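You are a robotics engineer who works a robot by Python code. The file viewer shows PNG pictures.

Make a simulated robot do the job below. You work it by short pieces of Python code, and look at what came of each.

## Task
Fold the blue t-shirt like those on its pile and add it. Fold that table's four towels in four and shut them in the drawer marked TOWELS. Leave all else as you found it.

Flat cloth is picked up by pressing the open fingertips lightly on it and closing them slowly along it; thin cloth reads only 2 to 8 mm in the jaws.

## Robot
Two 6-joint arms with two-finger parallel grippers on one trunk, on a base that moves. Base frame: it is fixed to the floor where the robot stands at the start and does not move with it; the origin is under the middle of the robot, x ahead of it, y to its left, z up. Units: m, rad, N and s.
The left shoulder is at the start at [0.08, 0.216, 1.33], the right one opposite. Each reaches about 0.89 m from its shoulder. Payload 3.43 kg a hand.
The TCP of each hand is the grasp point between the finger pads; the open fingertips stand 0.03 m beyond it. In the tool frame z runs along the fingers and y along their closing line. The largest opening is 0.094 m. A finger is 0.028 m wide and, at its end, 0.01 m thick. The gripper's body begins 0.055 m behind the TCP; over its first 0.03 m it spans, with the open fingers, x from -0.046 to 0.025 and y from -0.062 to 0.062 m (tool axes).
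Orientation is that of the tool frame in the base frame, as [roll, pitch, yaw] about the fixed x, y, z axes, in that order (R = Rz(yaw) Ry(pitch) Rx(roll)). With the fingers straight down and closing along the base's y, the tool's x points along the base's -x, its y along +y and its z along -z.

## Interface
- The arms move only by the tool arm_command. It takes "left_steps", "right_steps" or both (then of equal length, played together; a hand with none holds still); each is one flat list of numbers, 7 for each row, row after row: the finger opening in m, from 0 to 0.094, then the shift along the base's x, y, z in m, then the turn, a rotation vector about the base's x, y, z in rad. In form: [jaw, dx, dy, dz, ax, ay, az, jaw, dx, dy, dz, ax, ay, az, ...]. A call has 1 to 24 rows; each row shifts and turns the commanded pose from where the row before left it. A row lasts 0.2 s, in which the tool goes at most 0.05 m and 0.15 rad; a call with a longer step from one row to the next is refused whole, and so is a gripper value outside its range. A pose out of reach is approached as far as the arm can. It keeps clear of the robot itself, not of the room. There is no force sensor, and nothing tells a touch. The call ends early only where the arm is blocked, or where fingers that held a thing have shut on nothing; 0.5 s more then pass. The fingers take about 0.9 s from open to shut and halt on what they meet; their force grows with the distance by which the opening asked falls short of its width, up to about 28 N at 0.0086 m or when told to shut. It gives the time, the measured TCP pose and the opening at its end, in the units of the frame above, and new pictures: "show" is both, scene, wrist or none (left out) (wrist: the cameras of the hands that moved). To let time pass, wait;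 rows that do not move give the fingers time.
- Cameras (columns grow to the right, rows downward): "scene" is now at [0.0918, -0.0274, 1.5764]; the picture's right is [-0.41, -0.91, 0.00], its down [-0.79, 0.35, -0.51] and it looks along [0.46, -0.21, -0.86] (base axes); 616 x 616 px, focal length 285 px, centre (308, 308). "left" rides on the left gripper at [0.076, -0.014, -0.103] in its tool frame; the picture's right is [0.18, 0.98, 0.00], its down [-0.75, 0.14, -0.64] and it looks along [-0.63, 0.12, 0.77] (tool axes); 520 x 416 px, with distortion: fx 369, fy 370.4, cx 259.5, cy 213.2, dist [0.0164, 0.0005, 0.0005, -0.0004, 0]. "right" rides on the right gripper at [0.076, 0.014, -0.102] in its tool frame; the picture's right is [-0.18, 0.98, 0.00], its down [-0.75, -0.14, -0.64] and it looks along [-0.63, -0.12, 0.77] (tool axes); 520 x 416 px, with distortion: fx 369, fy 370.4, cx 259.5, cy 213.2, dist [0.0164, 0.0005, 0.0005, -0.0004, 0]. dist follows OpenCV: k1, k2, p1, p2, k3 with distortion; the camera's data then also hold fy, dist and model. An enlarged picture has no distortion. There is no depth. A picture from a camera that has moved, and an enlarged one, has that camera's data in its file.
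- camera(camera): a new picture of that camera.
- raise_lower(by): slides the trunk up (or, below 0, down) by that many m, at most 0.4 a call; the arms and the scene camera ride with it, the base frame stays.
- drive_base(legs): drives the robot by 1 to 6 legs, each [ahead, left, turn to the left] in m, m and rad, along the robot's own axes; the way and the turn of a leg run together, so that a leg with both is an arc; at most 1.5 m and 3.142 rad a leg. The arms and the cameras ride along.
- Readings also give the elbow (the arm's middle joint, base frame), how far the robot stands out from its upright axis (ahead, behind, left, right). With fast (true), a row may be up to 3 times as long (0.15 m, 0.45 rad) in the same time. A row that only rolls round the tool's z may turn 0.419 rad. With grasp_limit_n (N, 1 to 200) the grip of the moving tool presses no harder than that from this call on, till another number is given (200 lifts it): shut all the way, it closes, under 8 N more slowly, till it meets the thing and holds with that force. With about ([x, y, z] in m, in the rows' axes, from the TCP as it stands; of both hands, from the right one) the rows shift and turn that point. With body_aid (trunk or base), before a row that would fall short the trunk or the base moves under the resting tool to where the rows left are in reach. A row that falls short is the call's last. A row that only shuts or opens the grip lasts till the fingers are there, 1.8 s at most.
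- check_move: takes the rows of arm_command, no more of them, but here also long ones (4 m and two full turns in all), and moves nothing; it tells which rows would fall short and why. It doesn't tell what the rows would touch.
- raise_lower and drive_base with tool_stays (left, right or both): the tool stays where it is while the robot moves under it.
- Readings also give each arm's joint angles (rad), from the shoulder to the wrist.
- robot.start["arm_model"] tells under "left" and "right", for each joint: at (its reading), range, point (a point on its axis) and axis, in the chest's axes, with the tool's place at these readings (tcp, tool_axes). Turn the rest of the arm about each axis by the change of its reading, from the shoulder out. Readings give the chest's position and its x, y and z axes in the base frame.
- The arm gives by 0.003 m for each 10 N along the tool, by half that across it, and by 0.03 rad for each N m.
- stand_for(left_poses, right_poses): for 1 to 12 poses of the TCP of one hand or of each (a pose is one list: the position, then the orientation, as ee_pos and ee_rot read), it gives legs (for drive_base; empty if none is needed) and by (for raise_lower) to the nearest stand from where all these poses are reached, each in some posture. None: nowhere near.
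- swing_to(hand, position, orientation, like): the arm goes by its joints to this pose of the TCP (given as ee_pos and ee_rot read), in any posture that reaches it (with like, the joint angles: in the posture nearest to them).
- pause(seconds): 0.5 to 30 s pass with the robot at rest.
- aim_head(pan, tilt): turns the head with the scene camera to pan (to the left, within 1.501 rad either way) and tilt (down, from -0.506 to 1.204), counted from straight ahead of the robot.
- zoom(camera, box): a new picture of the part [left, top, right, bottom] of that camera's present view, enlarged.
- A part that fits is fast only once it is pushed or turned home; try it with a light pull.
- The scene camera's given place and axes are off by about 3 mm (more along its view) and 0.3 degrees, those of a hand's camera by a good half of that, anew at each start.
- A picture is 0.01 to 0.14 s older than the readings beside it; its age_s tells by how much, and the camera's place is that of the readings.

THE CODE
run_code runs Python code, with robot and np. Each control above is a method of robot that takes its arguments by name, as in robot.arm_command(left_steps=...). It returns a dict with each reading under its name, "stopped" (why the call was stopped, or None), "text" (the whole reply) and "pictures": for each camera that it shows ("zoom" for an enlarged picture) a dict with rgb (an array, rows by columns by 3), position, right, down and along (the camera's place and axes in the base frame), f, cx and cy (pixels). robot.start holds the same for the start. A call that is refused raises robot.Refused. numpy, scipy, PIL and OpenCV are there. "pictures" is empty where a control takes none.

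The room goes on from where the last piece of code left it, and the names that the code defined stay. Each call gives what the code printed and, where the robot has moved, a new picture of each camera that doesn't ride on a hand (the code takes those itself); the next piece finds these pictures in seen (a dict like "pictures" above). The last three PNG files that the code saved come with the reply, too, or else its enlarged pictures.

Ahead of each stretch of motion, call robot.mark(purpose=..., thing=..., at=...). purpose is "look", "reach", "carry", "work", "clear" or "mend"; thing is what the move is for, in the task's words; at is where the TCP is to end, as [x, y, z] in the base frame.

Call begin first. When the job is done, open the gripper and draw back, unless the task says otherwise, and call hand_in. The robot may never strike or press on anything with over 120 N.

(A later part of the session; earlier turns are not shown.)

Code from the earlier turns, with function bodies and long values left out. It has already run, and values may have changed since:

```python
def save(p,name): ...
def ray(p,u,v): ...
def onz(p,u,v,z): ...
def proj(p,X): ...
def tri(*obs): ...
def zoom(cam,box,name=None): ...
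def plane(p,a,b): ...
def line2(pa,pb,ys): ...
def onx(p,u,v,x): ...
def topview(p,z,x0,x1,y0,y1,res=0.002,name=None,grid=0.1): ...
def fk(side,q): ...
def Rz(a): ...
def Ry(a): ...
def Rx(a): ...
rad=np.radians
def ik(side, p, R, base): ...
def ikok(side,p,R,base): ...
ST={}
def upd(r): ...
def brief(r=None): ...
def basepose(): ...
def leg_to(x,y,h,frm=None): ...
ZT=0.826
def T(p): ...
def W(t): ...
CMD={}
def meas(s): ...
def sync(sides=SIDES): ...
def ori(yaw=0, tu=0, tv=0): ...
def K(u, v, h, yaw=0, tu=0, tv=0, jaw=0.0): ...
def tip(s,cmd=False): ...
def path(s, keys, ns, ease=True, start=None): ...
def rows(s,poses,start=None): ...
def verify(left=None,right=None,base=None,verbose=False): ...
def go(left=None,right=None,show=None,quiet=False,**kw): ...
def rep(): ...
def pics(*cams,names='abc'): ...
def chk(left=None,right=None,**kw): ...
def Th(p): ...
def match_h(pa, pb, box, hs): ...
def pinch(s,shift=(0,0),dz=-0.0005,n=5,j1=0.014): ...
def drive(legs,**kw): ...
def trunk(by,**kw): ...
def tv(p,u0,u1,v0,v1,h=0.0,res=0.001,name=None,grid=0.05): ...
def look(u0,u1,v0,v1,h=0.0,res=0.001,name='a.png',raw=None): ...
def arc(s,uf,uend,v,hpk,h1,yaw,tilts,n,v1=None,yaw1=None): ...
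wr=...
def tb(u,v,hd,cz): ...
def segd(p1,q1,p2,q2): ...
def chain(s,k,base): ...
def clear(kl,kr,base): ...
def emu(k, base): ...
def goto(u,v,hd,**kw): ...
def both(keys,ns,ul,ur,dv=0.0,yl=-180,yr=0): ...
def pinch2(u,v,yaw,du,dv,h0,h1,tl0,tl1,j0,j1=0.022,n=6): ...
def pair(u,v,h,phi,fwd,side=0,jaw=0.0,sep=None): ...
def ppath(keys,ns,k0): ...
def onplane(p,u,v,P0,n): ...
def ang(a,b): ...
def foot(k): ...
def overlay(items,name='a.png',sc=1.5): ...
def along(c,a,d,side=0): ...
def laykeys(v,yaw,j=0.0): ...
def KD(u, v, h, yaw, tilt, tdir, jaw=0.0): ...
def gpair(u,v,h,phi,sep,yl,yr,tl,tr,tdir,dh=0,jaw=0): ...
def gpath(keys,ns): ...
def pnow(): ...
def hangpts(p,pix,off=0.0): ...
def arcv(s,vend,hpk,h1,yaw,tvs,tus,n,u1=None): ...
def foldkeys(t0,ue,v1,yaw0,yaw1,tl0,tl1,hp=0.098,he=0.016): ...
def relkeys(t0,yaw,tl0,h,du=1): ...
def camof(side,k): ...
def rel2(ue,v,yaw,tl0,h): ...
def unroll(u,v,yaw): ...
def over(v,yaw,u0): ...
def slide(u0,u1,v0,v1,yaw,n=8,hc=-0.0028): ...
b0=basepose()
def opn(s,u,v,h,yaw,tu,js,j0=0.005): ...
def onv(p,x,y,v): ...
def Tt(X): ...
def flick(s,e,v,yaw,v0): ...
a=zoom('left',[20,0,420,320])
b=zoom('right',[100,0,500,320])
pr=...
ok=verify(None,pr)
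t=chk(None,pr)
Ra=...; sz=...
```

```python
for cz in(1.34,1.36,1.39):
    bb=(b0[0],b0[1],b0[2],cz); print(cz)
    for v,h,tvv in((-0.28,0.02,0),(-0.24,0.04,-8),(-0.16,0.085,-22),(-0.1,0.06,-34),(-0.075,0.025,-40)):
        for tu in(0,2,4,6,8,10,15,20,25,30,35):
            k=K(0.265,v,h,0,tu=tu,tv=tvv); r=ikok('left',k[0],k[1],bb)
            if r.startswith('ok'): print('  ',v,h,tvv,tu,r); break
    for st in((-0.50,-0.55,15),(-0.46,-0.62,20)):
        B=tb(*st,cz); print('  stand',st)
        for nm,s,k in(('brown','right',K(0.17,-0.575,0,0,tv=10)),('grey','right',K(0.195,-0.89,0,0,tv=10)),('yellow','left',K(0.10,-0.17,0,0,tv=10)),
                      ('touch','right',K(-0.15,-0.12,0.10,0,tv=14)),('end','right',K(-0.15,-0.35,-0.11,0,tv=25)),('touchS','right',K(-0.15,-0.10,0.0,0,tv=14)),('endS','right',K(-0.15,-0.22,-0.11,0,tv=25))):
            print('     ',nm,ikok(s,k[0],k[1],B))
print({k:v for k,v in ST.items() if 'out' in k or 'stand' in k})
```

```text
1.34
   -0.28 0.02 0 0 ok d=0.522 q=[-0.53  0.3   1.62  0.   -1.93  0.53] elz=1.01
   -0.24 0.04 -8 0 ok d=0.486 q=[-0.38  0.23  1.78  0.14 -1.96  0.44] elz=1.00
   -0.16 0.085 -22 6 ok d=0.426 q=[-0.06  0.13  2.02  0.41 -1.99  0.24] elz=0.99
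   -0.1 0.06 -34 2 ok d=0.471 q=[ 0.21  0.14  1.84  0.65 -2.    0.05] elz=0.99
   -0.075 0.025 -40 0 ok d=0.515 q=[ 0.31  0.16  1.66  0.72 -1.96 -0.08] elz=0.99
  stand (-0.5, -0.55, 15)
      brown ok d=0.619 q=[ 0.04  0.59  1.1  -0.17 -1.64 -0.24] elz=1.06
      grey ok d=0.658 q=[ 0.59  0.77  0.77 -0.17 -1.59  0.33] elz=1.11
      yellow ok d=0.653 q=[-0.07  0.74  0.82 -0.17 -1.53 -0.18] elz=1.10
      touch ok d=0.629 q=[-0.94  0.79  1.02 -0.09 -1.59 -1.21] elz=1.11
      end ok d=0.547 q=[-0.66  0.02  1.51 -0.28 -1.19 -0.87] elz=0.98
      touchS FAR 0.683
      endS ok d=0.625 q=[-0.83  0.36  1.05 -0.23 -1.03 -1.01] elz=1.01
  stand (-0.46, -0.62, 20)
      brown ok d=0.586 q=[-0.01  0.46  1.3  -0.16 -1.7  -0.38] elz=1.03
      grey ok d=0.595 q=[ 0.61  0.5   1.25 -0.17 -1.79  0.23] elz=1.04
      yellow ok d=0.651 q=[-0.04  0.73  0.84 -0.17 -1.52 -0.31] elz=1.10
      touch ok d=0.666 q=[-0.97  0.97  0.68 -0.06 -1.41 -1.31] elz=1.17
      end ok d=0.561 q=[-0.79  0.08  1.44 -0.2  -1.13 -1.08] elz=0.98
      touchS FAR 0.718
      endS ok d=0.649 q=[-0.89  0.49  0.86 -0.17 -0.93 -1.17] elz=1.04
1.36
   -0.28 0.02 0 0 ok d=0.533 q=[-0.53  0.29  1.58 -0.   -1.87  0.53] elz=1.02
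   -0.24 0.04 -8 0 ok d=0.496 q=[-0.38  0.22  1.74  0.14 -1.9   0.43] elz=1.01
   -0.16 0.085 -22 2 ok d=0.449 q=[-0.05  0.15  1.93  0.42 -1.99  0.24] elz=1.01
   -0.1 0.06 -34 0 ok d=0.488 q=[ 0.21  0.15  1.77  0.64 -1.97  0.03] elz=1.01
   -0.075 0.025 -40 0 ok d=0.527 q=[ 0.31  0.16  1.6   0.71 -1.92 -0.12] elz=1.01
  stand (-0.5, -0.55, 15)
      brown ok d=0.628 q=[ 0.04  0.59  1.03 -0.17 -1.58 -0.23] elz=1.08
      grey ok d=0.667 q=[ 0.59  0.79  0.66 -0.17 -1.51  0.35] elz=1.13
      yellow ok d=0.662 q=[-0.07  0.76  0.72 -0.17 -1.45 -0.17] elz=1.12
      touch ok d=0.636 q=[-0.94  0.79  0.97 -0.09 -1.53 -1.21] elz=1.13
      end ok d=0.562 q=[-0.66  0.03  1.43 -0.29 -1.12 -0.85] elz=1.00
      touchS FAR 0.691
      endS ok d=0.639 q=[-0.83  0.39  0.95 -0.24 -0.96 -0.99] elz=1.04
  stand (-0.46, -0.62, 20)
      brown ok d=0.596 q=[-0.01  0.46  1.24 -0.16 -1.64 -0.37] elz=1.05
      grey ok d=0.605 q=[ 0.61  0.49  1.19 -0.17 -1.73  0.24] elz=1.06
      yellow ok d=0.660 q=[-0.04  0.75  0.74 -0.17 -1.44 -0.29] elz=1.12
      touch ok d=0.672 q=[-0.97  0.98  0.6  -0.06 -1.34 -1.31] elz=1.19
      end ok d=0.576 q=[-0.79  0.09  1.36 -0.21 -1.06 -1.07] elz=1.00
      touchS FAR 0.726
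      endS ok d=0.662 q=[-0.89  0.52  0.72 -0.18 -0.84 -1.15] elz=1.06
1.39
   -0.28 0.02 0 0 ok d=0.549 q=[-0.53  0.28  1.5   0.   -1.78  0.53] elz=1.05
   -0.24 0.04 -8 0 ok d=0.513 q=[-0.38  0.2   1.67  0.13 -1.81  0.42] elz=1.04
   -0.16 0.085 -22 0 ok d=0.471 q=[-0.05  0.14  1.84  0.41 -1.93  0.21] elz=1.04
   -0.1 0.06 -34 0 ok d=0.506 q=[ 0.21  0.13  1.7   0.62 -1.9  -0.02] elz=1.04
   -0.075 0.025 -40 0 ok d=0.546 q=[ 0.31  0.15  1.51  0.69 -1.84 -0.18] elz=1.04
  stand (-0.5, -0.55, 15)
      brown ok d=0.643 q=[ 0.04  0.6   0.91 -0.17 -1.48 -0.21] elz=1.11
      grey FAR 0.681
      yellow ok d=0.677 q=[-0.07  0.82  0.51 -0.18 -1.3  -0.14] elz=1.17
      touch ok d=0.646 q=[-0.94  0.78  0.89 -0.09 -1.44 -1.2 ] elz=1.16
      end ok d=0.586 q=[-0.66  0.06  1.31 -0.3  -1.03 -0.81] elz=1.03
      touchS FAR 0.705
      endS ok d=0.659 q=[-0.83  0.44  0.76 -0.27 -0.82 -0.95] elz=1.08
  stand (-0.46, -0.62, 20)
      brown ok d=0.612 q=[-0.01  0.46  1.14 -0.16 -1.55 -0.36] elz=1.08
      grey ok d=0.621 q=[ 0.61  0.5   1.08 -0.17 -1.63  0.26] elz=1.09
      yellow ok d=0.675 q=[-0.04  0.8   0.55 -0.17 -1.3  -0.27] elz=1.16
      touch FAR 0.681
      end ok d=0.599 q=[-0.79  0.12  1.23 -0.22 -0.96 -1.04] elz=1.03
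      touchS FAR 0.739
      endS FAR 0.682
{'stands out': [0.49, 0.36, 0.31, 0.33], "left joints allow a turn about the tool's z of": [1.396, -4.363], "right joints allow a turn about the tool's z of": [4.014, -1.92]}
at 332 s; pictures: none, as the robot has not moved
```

```python
robot.mark(purpose='reach',thing='green towel, right end',at=[float(x) for x in K(0.262,-0.279,0.0,0)[0]])
trunk(0.07); b0=basepose()
pr=path('right',[K(0.215,-0.38,0.085,60,tu=13,jaw=0.02),K(0.24,-0.47,0.075,20,tu=10,tv=4,jaw=0.05)],[5,6])
pl=path('left',[K(0.266,-0.15,0.085,-52,tu=11,jaw=0.025),K(0.263,-0.25,0.05,-15,tu=4,jaw=0.048),K(0.262,-0.279,0.02,0,jaw=0.052)],[5,5,3])
pr=pr+[pr[-1]]*(len(pl)-len(pr))
ok=verify(pl,pr); t=chk(pl,pr); print(min(clear(x,y,b0) for x,y in zip(pl,pr)))
if ok and 'short' not in t:
    go(pl,pr)
    La,Ra=wr('c.png')
    overlay([(La,[K(0.262,-0.279,0.001,0,jaw=0.052)])],'b.png')
    z=look(0.0,0.55,-0.4,0.05,0.0,0.0007,'a.png')
```

```text
t 333.4 stopped None chest z 1.3601
left 13 rows, max step 0.025 turn 0.145 | last ok d=0.530 q=[-0.53  0.28  1.59  0.   -1.87  0.53] elz=1.02
right 13 rows, max step 0.023 turn 0.128 | last ok d=0.398 q=[ 0.01 -0.    2.12 -0.08 -1.94  0.33] elz=1.00
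check: every row is in reach
0.19890028693301043
t=336.6 left tip [ 0.2623 -0.2798  0.0203] err [ 0.0001 -0.0009  0.0003] rot err 0.006 open 0.0509
t=336.6 right tip [ 0.2401 -0.4699  0.0752] err [0.0002 0.0002 0.0002] rot err 0.006 open 0.0502
at 337 s; pictures: scene, c.png, b.png, a.png
```

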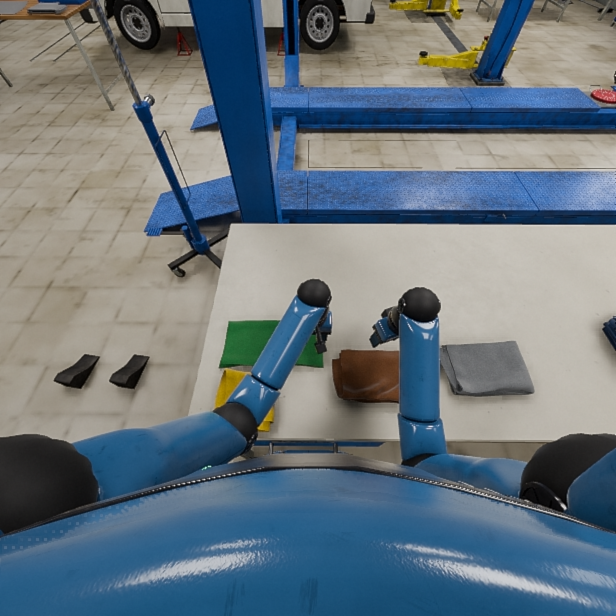

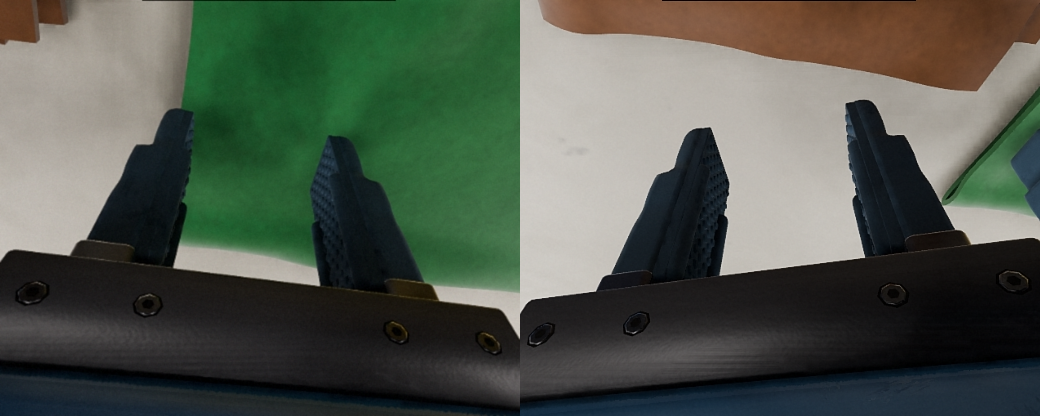

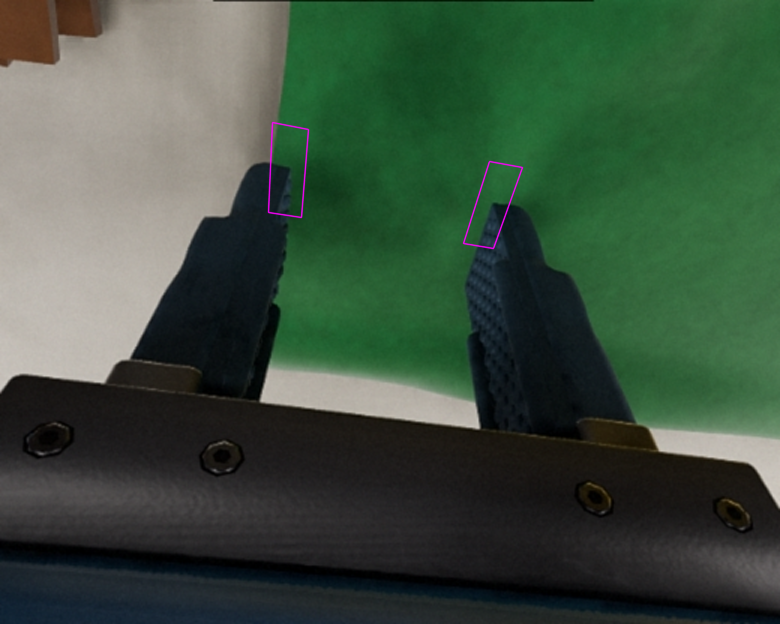

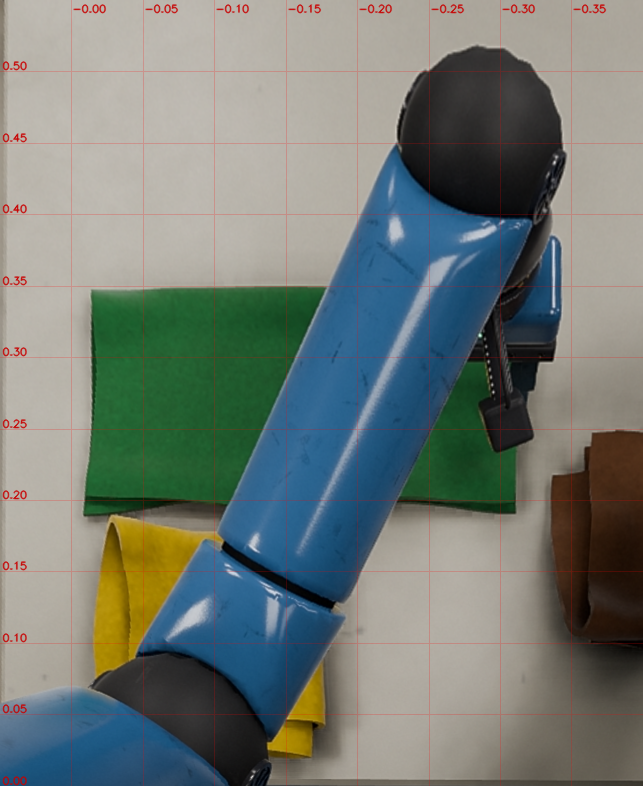

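```python
print([np.round(Th(onz(La,x,y,ZT+0.001)),4) for x,y in((193,2),(188,70),(183,105))],[np.round(Th(onz(La,x,y,ZT+0.004)),4) for x,y in((190,247),(300,264),(470,289))])
J=0.053
pl=path('left',[K(0.263,-0.2755,-0.0012,0,jaw=J)],[3],ease=False)
pl=[(p,R,0.052) for p,R,j in pl]
pl+=pinch2(0.263,-0.2755,0,0,0.019,-0.0017,-0.002,(0,0),(0,0),0.052,j1=0.018,n=7)
ok=verify(pl); t=chk(pl)
if ok and 'short' not in t:
    robot.mark(purpose='reach',thing='green towel, right end',at=[float(x) for x in pl[-1][0]])
    go(pl)
    La,Ra=wr('c.png')
    z=look(0.0,0.55,-0.4,0.05,0.0,0.0007,'a.png')
```

```text
[array([ 0.2182, -0.3121,  0.001 ]), array([ 0.2427, -0.3125,  0.001 ]), array([ 0.258 , -0.3139,  0.001 ])] [array([ 0.3413, -0.3055,  0.004 ]), array([ 0.3441, -0.2401,  0.004 ]), array([ 0.3473, -0.1283,  0.004 ])]
left 13 rows, max step 0.007 turn 0.000 | last ok d=0.533 q=[-0.49  0.24  1.57 -0.   -1.82  0.49] elz=1.02
check: every row is in reach
t=340.0 left tip [ 0.2632 -0.2577  0.0008] err [ 0.     -0.0011  0.0028] rot err 0.005 open 0.0112
t=340.0 right tip [ 0.2396 -0.47    0.0755] err [-0.0003  0.0002  0.0005] rot err 0.006 open 0.0502
at 340 s; pictures: scene, c.png, a.png
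```

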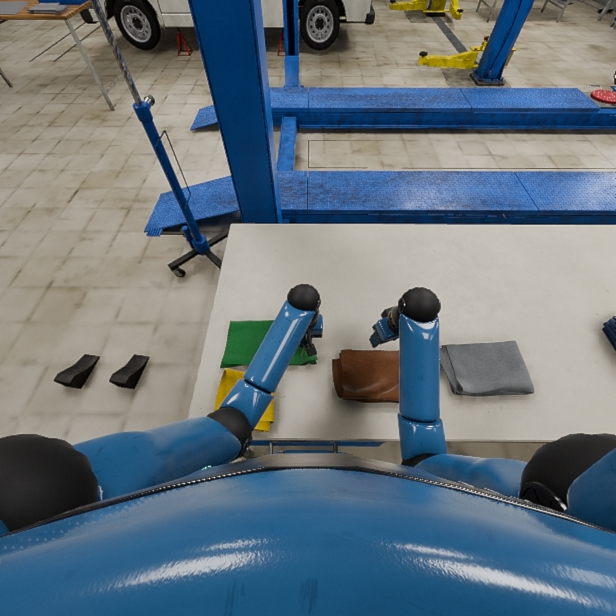

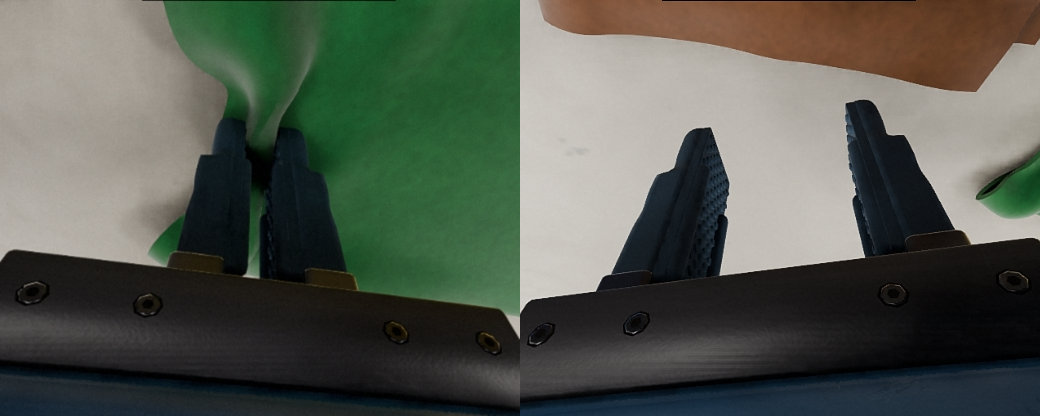

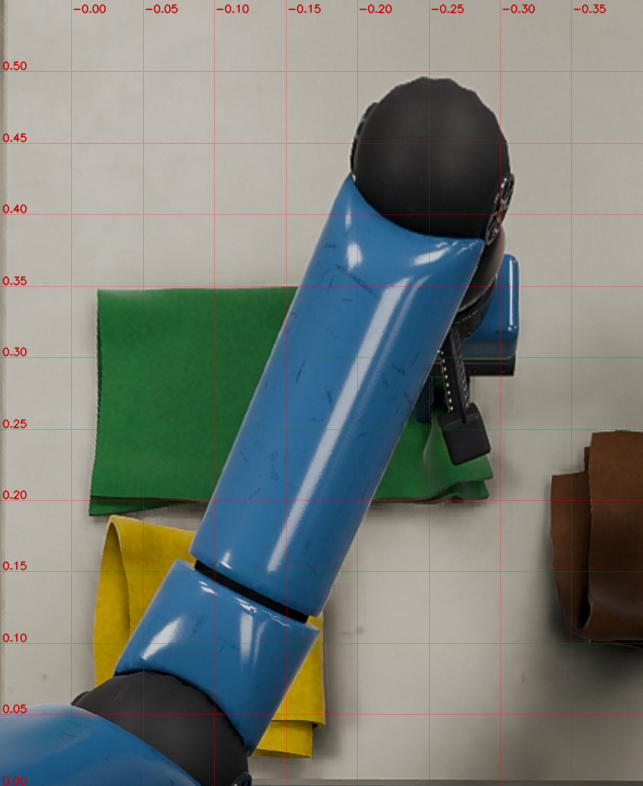

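```python
pl=arcv('left',-0.082,0.078,0.022,0,[0,-10,-23,-34,-40],[0,1,3.5,2,0],11,u1=0.264)
ok=verify(pl); t=chk(pl); print(min(clear(x,CMD['right'],b0) for x in pl))
if ok and 'short' not in t:
    robot.mark(purpose='work',thing='green towel, second fold',at=[float(x) for x in pl[-1][0]])
    go(pl)
    La,Ra=wr('c.png')
    z=look(0.0,0.55,-0.4,0.05,0.0,0.0007,'a.png')
```

```text
left 11 rows, max step 0.027 turn 0.095 | last ok d=0.527 q=[ 0.3   0.15  1.6   0.71 -1.9  -0.11] elz=1.01
check: every row is in reach
0.22989075661130115
t=342.6 left tip [ 0.2634 -0.0822  0.0225] err [-0.0007 -0.0001  0.0004] rot err 0.007 open 0.0099
t=342.6 right tip [ 0.2401 -0.4697  0.0753] err [0.0002 0.0004 0.0003] rot err 0.006 open 0.0502
at 343 s; pictures: scene, c.png, a.png
```

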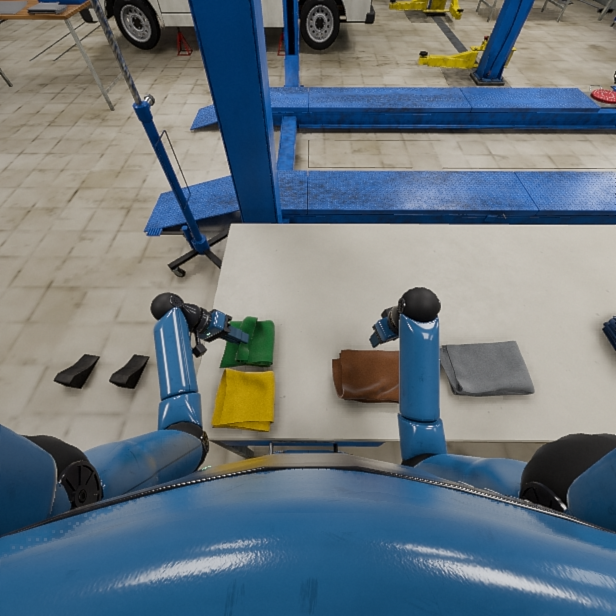

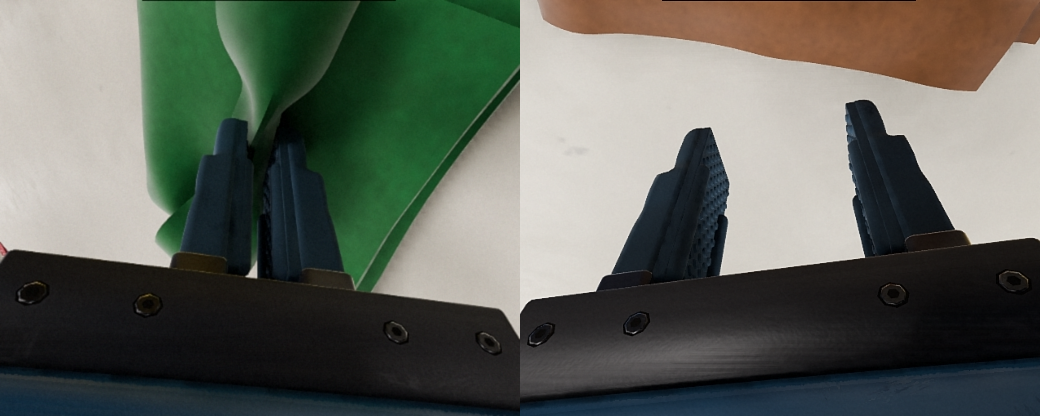

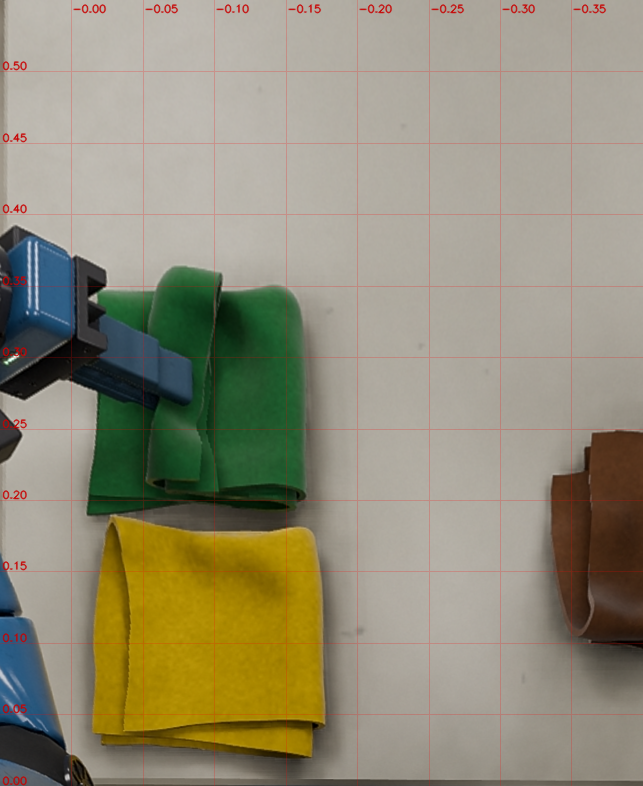

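```python
js=[0.025,0.045,0.062,0.066]
pl=[K(0.264,-0.080-np.cos(rad(40))*(j-0.01)/2*0.8,0.021+np.sin(rad(40))*(j-0.01)/2,0,tv=-40,jaw=j) for j in js]
pl+=path('left',[K(0.264,-0.05,0.052,0,tv=-38,jaw=0.066)],[4],start=pl[-1])
ok=verify(pl); t=chk(pl)
if ok and 'short' not in t:
    robot.mark(purpose='clear',thing='green towel',at=[float(x) for x in pl[-1][0]])
    go(pl)
    La,Ra=wr('c.png')
    z=look(0.0,0.45,-0.3,0.1,0.0,0.0006,'a.png')
```

```text
left 8 rows, max step 0.016 turn 0.011 | last BAD['wrist'] d=0.512 q=[ 0.36  0.18  1.67  0.69 -2.01 -0.1 ] elz=1.01
     (7, "BAD['wrist'] d=0.512 q=[ 0.36  0.18  1.67  0.69 -2.01 -0.1 ] elz=1.01")
check: every row is in reach
at 343 s; pictures: scene
```

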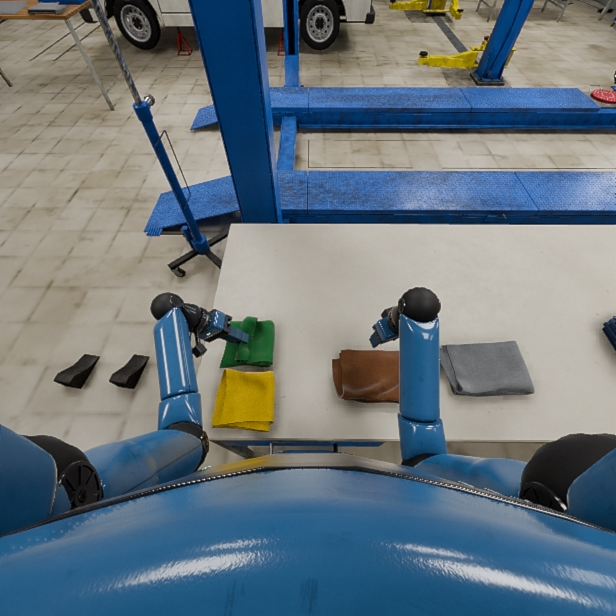

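```python
pl=pl[:4]
ok=verify(pl); t=chk(pl)
if ok and 'short' not in t:
    robot.mark(purpose='clear',thing='green towel',at=[float(x) for x in pl[-1][0]])
    go(pl)
    La,Ra=wr('c.png')
    z=look(0.0,0.45,-0.3,0.1,0.0,0.0006,'a.png')
```

```text
left 4 rows, max step 0.009 turn 0.000 | last ok d=0.513 q=[ 0.26  0.14  1.67  0.72 -1.92 -0.05] elz=1.01
check: every row is in reach
t=343.9 left tip [ 0.2639 -0.0972  0.0398] err [-0.0003 -0.      0.0008] rot err 0.005 open 0.0662
t=343.9 right tip [ 0.2401 -0.4697  0.0753] err [0.0002 0.0004 0.0003] rot err 0.006 open 0.0502
at 344 s; pictures: scene, c.png, a.png
```

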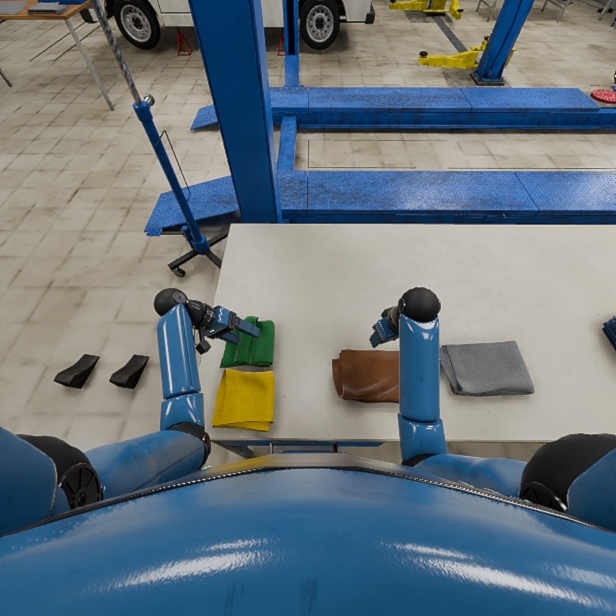

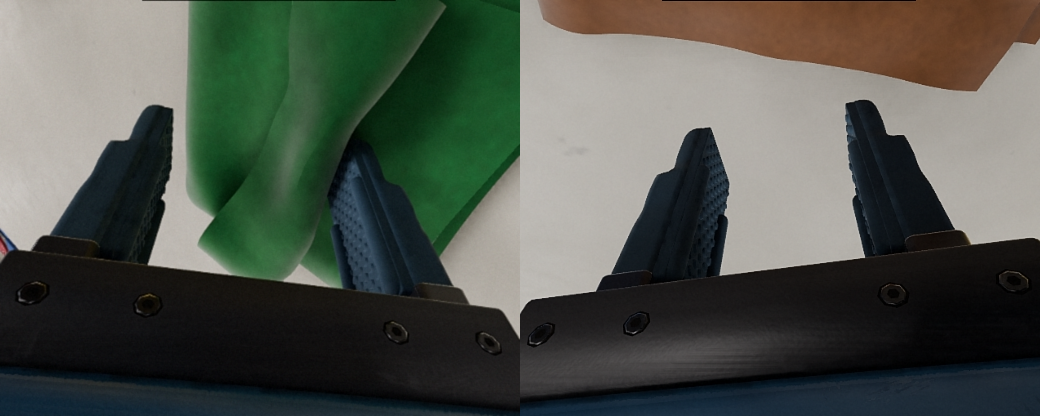

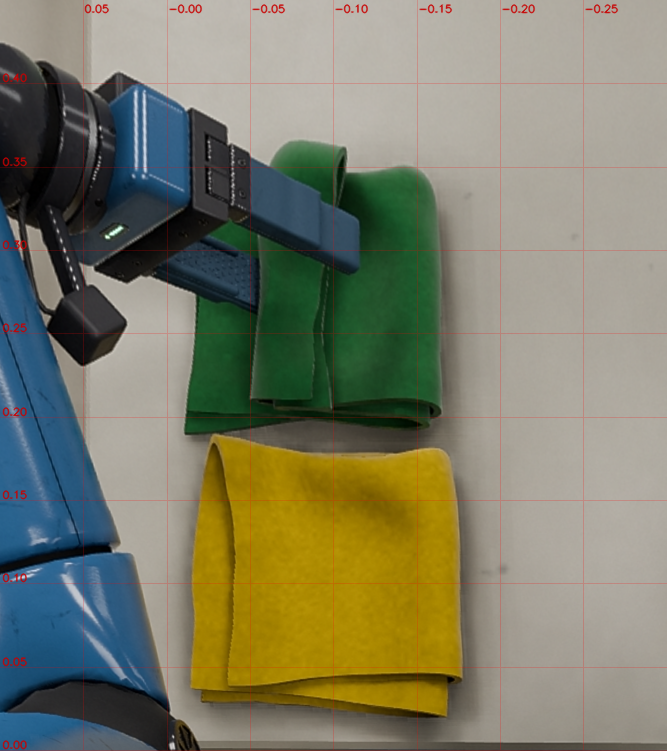

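```python
sz=zoom('scene',[200,300,290,390],'b.png')
a=zoom('left',[130,0,480,280],'c.png')
Ra2=zoom('right',[380,100,520,240],'a.png')
```

```text
at 344 s; pictures: b.png, c.png, a.png
```

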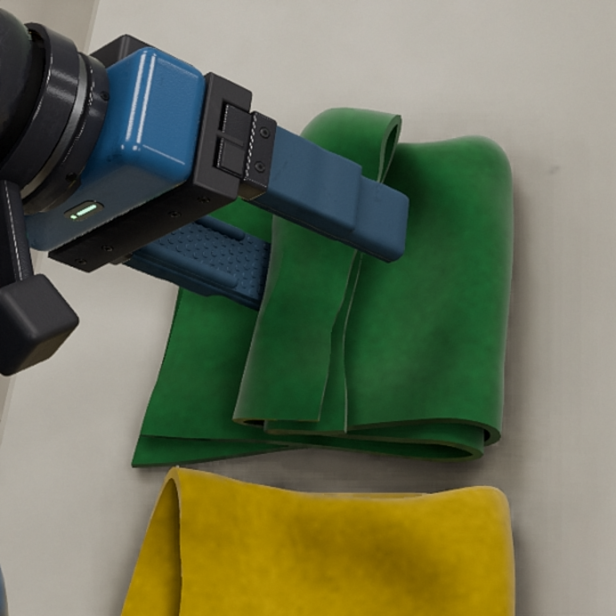

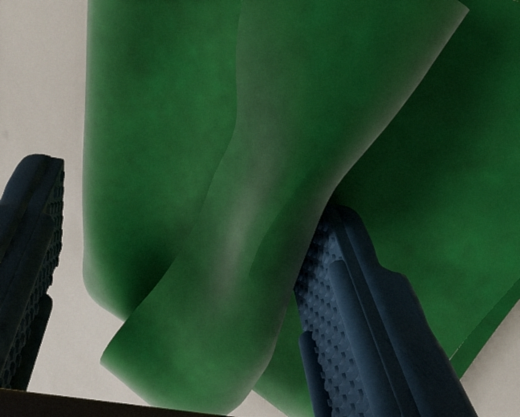

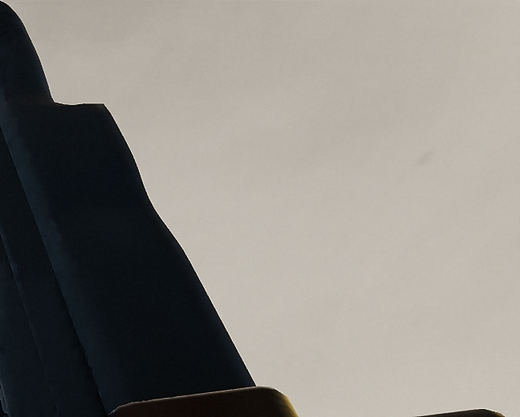

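```python
print('far corner',Tt(tri((a,100,361),(sz,399,117))))
print('near crease corner',Tt(tri((a,468,10),(sz,234,420))))
# edge curve: closest pairs of rays
def curve(p1,pts1,p2,pts2):
    P2=np.array(pts2,float); t=np.linspace(0,len(P2)-1,80); Q=np.stack([np.interp(t,np.arange(len(P2)),P2[:,i]) for i in(0,1)],1)
    for x,y in pts1:
        best=min((tri((p1,x,y),(p2,*q)) for q in Q),key=lambda r:sum(r[1])); print('  ',Tt(best))
print('edge'); curve(a,[(240,10),(236,120),(205,200),(175,262),(135,310)],sz,[(320,420),(333,330),(355,255),(377,182),(385,135),(399,117)])
print('fold'); curve(a,[(87,10),(85,150),(85,270)],sz,[(500,435),(505,300),(512,190),(505,150)])
for tvv,h in((-20,0.035),(-5,0.022),(0,0.02),(0,0.04)):
    for tu in(0,4,8,12):
        k=K(0.29,-0.07,h,0,tu=tu,tv=tvv); r=ikok('left',k[0],k[1],b0)
        if r.startswith('ok'): print(tvv,h,tu,r); break
```

```text
far corner (array([ 0.3307, -0.1174,  0.0487]), [0.0008, 0.0008])
near crease corner (array([ 0.2012, -0.0568,  0.0215]), [0.0003, 0.0003])
edge
   (array([ 0.2115, -0.097 ,  0.0394]), [0.0001, 0.0001])
   (array([ 0.2358, -0.0957,  0.0322]), [0.0006, 0.0006])
   (array([ 0.2615, -0.0997,  0.0323]), [0.0004, 0.0004])
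   (array([ 0.2833, -0.1036,  0.035 ]), [0.0004, 0.0004])
   (array([ 0.3028, -0.1094,  0.0435]), [0.0001, 0.0001])
fold
   (array([ 0.2306, -0.1662,  0.0194]), [0.0004, 0.0004])
   (array([ 0.2772, -0.165 ,  0.0179]), [0.0001, 0.0001])
   (array([ 0.3296, -0.1609,  0.0173]), [0.0001, 0.0001])
-20 0.035 0 ok d=0.505 q=[ 0.15  0.2   1.7   0.37 -1.93 -0.02] elz=1.01
-5 0.022 0 ok d=0.501 q=[ 0.    0.19  1.72  0.09 -1.91  0.03] elz=1.01
0 0.02 0 ok d=0.502 q=[-0.05  0.19  1.71  0.   -1.91  0.05] elz=1.01
0 0.04 0 ok d=0.491 q=[-0.05  0.2   1.76 -0.   -1.97  0.05] elz=1.01
at 344 s; pictures: none, as the robot has not moved
```

```python
def KF(u,vr,hr,tvv,j,tu=0): return K(u,vr+j/2*np.cos(rad(tvv)),hr+j/2*np.sin(rad(tvv)),0,tu=tu,tv=tvv,jaw=j)
pl=path('left',[KF(0.275,-0.128,0.054,-24,0.086),KF(0.300,-0.133,0.034,0,0.09)],[3,4])
ok=verify(pl); t=chk(pl)
if ok and 'short' not in t:
    robot.mark(purpose='work',thing='green towel, turned-back end',at=[float(x) for x in pl[-1][0]])
    go(pl)
    La,=pics('left',names='c')
    sz=zoom('scene',[200,300,290,390],'b.png')
```

```text
left 7 rows, max step 0.009 turn 0.120 | last ok d=0.504 q=[-0.09  0.23  1.71  0.   -1.94  0.09] elz=1.02
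check: every row is in reach
t=346.2 left tip [ 0.3    -0.0882  0.0347] err [-0.     -0.0001  0.0007] rot err 0.005 open 0.0899
t=346.2 right tip [ 0.24   -0.4697  0.0753] err [0.0001 0.0004 0.0003] rot err 0.006 open 0.0502
at 346 s; pictures: scene, c.png, b.png
```

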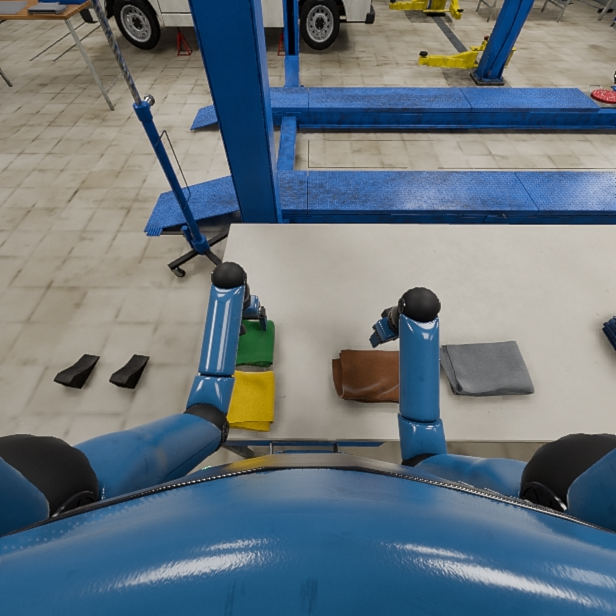

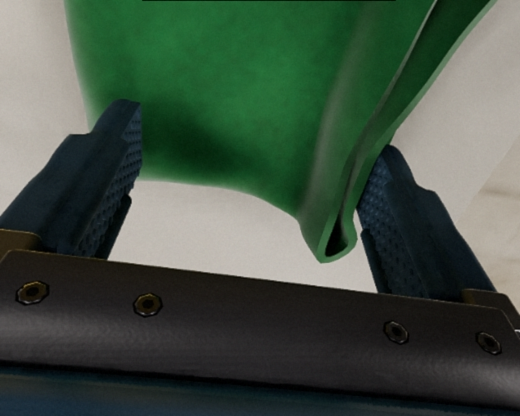

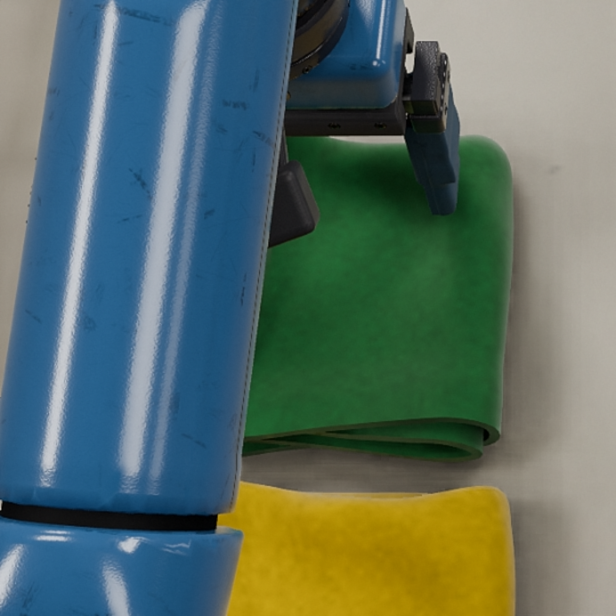

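```python
pl=path('left',[K(0.298,-0.03,0.036,0,tu=2,jaw=0.09),K(0.26,0.04,0.06,-18,tu=14,jaw=0.08),K(0.17,0.07,0.085,-50,tu=30,jaw=0.06)],[4,4,6])
pr=[CMD['right']]*2+path('right',[K(0.262,-0.28,0.07,6,tu=5,tv=6,jaw=0.055),K(0.268,-0.149,0.045,0,tv=6,jaw=0.056)],[6,6])
ok=verify(pl,pr); t=chk(pl,pr); print(min(clear(x,y,b0) for x,y in zip(pl,pr)))
if ok and 'short' not in t:
    robot.mark(purpose='reach',thing='green towel, folded edge',at=[float(x) for x in pr[-1][0]])
    go(pl,pr)
    La,Ra=wr('c.png')
    overlay([(Ra,[K(0.268,-0.149,0.002,0,tv=6,jaw=0.056)])],'b.png')
    z=look(0.0,0.45,-0.3,0.1,0.0,0.0006,'a.png')
```

```text
left 14 rows, max step 0.026 turn 0.111 | last ok d=0.327 q=[ 0.59 -0.34  2.37  0.28 -1.59 -1.4 ] elz=1.01
right 14 rows, max step 0.038 turn 0.048 | last ok d=0.562 q=[-0.66  0.44  1.43 -0.08 -1.8  -0.69] elz=1.05
check: left hand would fall short: row 14 (row 14: the arm would meet the robot's body; short by 0.01 m and 0.052 rad; the last pose is in reach with the trunk moved by -0.05 m; with body_aid the robot looks for a place from which the rows are in reach)
0.2642714402685055
at 346 s; pictures: scene
```

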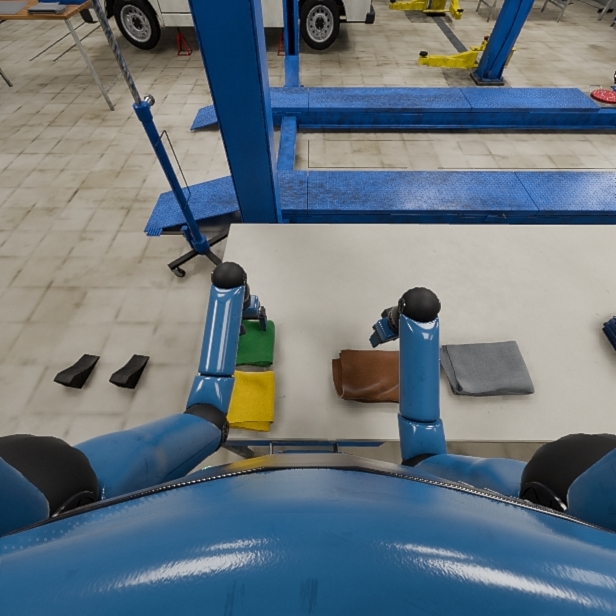

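```python
pl=path('left',[K(0.298,-0.03,0.036,0,tu=2,jaw=0.09),K(0.275,0.035,0.055,-18,tu=11,jaw=0.08),K(0.225,0.06,0.08,-50,tu=24,jaw=0.06)],[4,4,6])
ok=verify(pl,pr); t=chk(pl,pr); print(min(clear(x,y,b0) for x,y in zip(pl,pr)))
if ok and 'short' not in t:
    robot.mark(purpose='reach',thing='green towel, folded edge',at=[float(x) for x in pr[-1][0]])
    go(pl,pr)
    La,Ra=wr('c.png')
    overlay([(Ra,[K(0.268,-0.149,0.002,0,tv=6,jaw=0.056)])],'b.png')
    z=look(0.0,0.45,-0.3,0.1,0.0,0.0006,'a.png')
```

```text
left 14 rows, max step 0.022 turn 0.107 | last ok d=0.368 q=[ 0.41 -0.14  2.23  0.16 -1.7  -1.23] elz=1.00
right 14 rows, max step 0.038 turn 0.048 | last ok d=0.562 q=[-0.66  0.44  1.43 -0.08 -1.8  -0.69] elz=1.05
check: every row is in reach
0.22966465421290094
t=349.7 left tip [0.2245 0.0604 0.0804] err [-0.0007  0.0006  0.0003] rot err 0.008 open 0.0595
t=349.7 right tip [ 0.2676 -0.1483  0.046 ] err [-0.0002  0.0007  0.001 ] rot err 0.008 open 0.0563
at 350 s; pictures: scene, c.png, b.png, a.png
```

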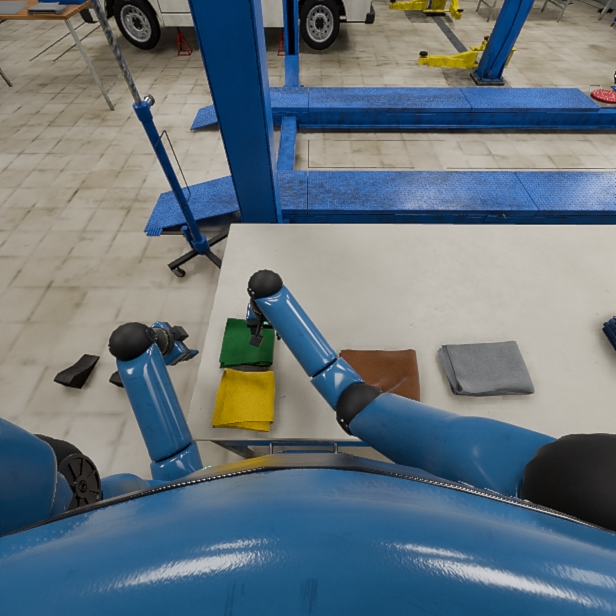

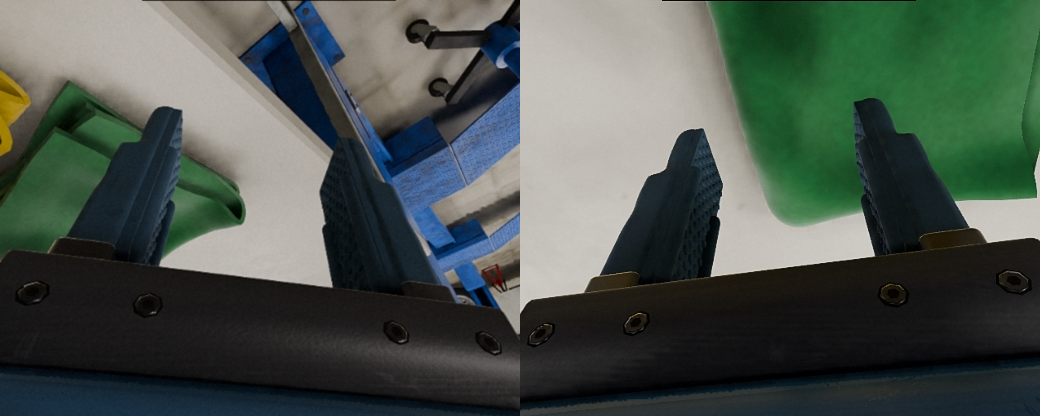

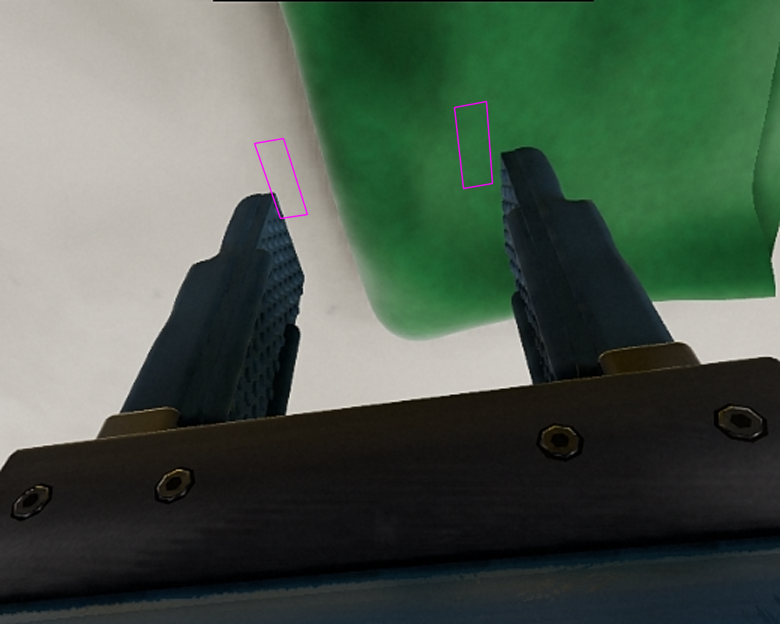

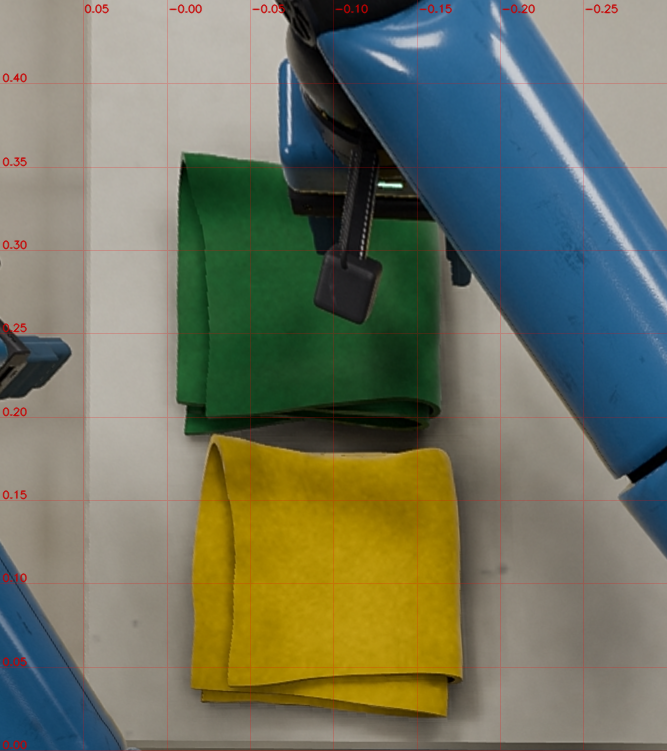

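```python
def chkat(B,left=None,right=None):
    a={}; n=max(len(x) for x in(left,right) if x is not None)
    for s,ps in(('left',left),('right',right)):
        if ps is not None:
            ps=list(ps)+[ps[-1]]*(n-len(ps))
            a[s+'_steps']=[float(x) for x in rows(s,[emu(k,B) for k in ps]).ravel()]
    return robot.check_move(**a)['text']
def KT(u,v,z,yaw,tu=0,tv=0,jaw=0):
    R=ori(yaw,tu,tv); return (W([u,v,z]),R,jaw)
for st in((-0.56,-0.50,8),(-0.54,-0.55,15),(-0.52,-0.52,10)):
    B=tb(*st,1.36); print(st)
    for tu in(30,45):
        ks=[KT(u,-0.255,0.735,-90,tu=tu) for u in(-0.045,-0.12,-0.2,-0.25,-0.3,-0.35)]
        print('  tu',tu,ikok('left',ks[0][0],ks[0][1],B),'|',ikok('left',ks[-1][0],ks[-1][1],B)); print('    ',chkat(B,ks))
print([np.round(Th(onz(Ra,x,y,ZT+0.012)),4) for x,y in((188,3),(213,90),(235,160),(250,205))])
```

```text
(-0.56, -0.5, 8)
  tu 30 ok d=0.577 q=[-0.08  0.05  1.35  0.04 -0.89 -1.64] elz=1.00 | ok d=0.452 q=[ 0.2  -0.74  1.92  0.26 -0.7  -2.06] elz=1.07
     left hand would fall short: row 1 (row 1: the arm would meet the other arm; short by 0.034 m and 0.105 rad; another posture of the arm reaches the last pose; with body_aid the robot looks for a place from which the rows are in reach)
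  tu 45 ok d=0.578 q=[-0.08 -0.04  1.35  0.09 -0.53 -1.69] elz=1.00 | BAD['q7'] d=0.481 q=[ 0.76 -0.77  1.8   0.97 -0.74 -3.13] elz=1.08
     left hand would fall short: row 6 (row 6: the arm would meet the robot's body; short by 0.039 m and 0.0 rad; no clear posture reaches the last pose from here; it does with the base 0.1 m ahead and 0.0 to the left; it does with the tool turned by [0.017, 0.262, 0.0] rad about the base axes; with body_aid the robot looks for a place from which the rows are in reach)
(-0.54, -0.55, 15)
  tu 30 ok d=0.585 q=[-0.09  0.09  1.31  0.11 -0.89 -1.8 ] elz=1.00 | ok d=0.457 q=[ 0.52 -0.66  1.9   0.47 -0.9  -2.59] elz=1.05
     left hand would fall short: row 1, 2, 6 (row 1: the arm would meet the other arm; short by 0.045 m and 0.14 rad; no clear posture reaches the last pose from here; it does with the base 0.1 m ahead and 0.0 to the left; it does with the tool turned by [0.052, 0.262, 0.0] rad about the base axes; with body_aid the robot looks for a place from which the rows are in reach)
  tu 45 ok d=0.586 q=[-0.06  0.    1.3   0.27 -0.55 -1.94] elz=1.00 | BAD['q7'] d=0.485 q=[ 0.96 -0.68  1.79  0.9  -1.01  3.02] elz=1.05
     left hand would fall short: row 5, 6 (row 5: the arm would meet the robot's body; short by 0.034 m and 0.0 rad; no clear posture reaches the last pose from here; it does with the base 0.1 m ahead and 0.0 to the left; it does with the tool turned by [0.175, -0.035, 0.192] rad about the base axes; with body_aid the robot looks for a place from which the rows are in reach)
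(-0.52, -0.52, 10)
  tu 30 ok d=0.558 q=[-0.06 -0.03  1.45  0.07 -0.9  -1.72] elz=1.00 | ok d=0.450 q=[ 0.8  -0.78  1.93  0.55 -0.91 -2.83] elz=1.08
     left hand would fall short: row 5, 6 (row 5: the arm would meet the robot's body; short by 0.011 m and 0.0 rad; no clear posture reaches the last pose from here; it does with the base 0.1 m ahead and 0.0 to the left; it does with the tool turned by [0.175, 0.175, 0.087] rad about the base axes; with body_aid the robot looks for a place from which the rows are in reach)
  tu 45 ok d=0.562 q=[-0.04 -0.12  1.43  0.18 -0.54 -1.82] elz=1.00 | ok d=0.482 q=[ 1.79 -0.74  1.8   0.72 -1.46  2.52] elz=1.07
     left hand would fall short: row 5, 6 (row 5: the arm would meet the robot's body; short by 0.051 m and 0.0 rad; another posture of the arm reaches the last pose; with body_aid the robot looks for a place from which the rows are in reach)
[array([ 0.2156, -0.1645,  0.012 ]), array([ 0.2509, -0.1639,  0.012 ]), array([ 0.2888, -0.1623,  0.012 ]), array([ 0.3196, -0.1605,  0.012 ])]
at 350 s; pictures: scene
```

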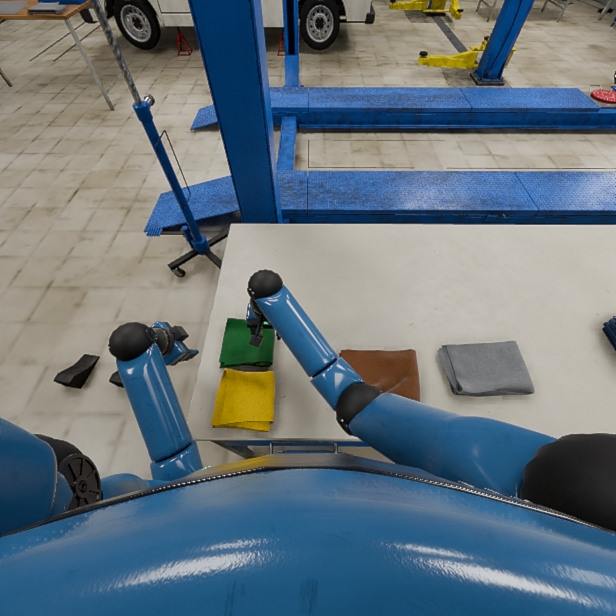

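```python
def KI(u,vi,hi,t,jg,j,yaw=0,tu=0):
    # inner (+v) fingertip's inner edge at (vi,hi); jg: geometric opening, j: commanded opening
    return K(u,vi-jg/2*np.cos(rad(t)),hi-jg/2*np.sin(rad(t)),yaw,tu=tu,tv=t,jaw=j)
def scoop(s,u,vi,th,j0,jend,n=7,tu=0,ndown=4,tmax=22):
    hi=-0.0044+th-0.002; ho=-0.0052; ln=lambda j:min(tmax,np.degrees(np.arcsin((hi-ho)/(j+0.006))))
    out=path(s,[KI(u,vi,hi,ln(j0),j0,j0,tu=tu)],[ndown])
    js=list(np.linspace(j0,jend,n+1)[1:]); cmdj=js+[0,0,0]; geo=[j0]+js+[jend-0.003,jend-0.004]
    for c,g in zip(cmdj,geo): out.append(KI(u,vi,hi,ln(g),g,c,tu=tu))
    return out
pr=scoop('right',0.268,-0.117,0.0104,0.056,0.02)
ok=verify(None,pr); t=chk(None,pr)
for k in pr: print(np.round(T(k[0]+0.03*k[1][:,2])-[0,0,ZT],4),round(k[2],3))
if ok and 'short' not in t:
    robot.mark(purpose='reach',thing='green towel, folded edge',at=[float(x) for x in pr[-1][0]])
    go(None,pr)
    La,Ra=wr('c.png')
    sz=zoom('scene',[200,300,290,390],'b.png')
```

```text
right 14 rows, max step 0.015 turn 0.062 | last ok d=0.573 q=[-0.6   0.35  1.38 -0.32 -1.51 -0.61] elz=1.03
check: every row is in reach
[ 0.268  -0.1482  0.037 ] 0.056
[ 0.268  -0.1468  0.0224] 0.056
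[ 0.268  -0.1455  0.0079] 0.056
[ 0.268  -0.1447 -0.0002] 0.056
[ 0.268  -0.1447 -0.0002] 0.051
[ 0.268  -0.1421 -0.0001] 0.046
[ 0.268  -0.1395 -0.0001] 0.041
[ 0.268  -0.1369 -0.    ] 0.035
[ 0.268  -0.1343  0.0001] 0.03
[ 0.268  -0.1316  0.0002] 0.025
[ 0.268  -0.129   0.0003] 0.02
[ 0.268  -0.1264  0.0005] 0
[ 0.268  -0.1249  0.0008] 0
[ 0.268  -0.1244  0.001 ] 0
t=353.7 left tip [0.2243 0.0603 0.0806] err [-0.0009  0.0005  0.0005] rot err 0.008 open 0.0595
t=353.7 right tip [ 0.2678 -0.1245  0.0038] err [-0.0001  0.0001  0.0029] rot err 0.008 open 0.0144
at 354 s; pictures: scene, c.png, b.png
```

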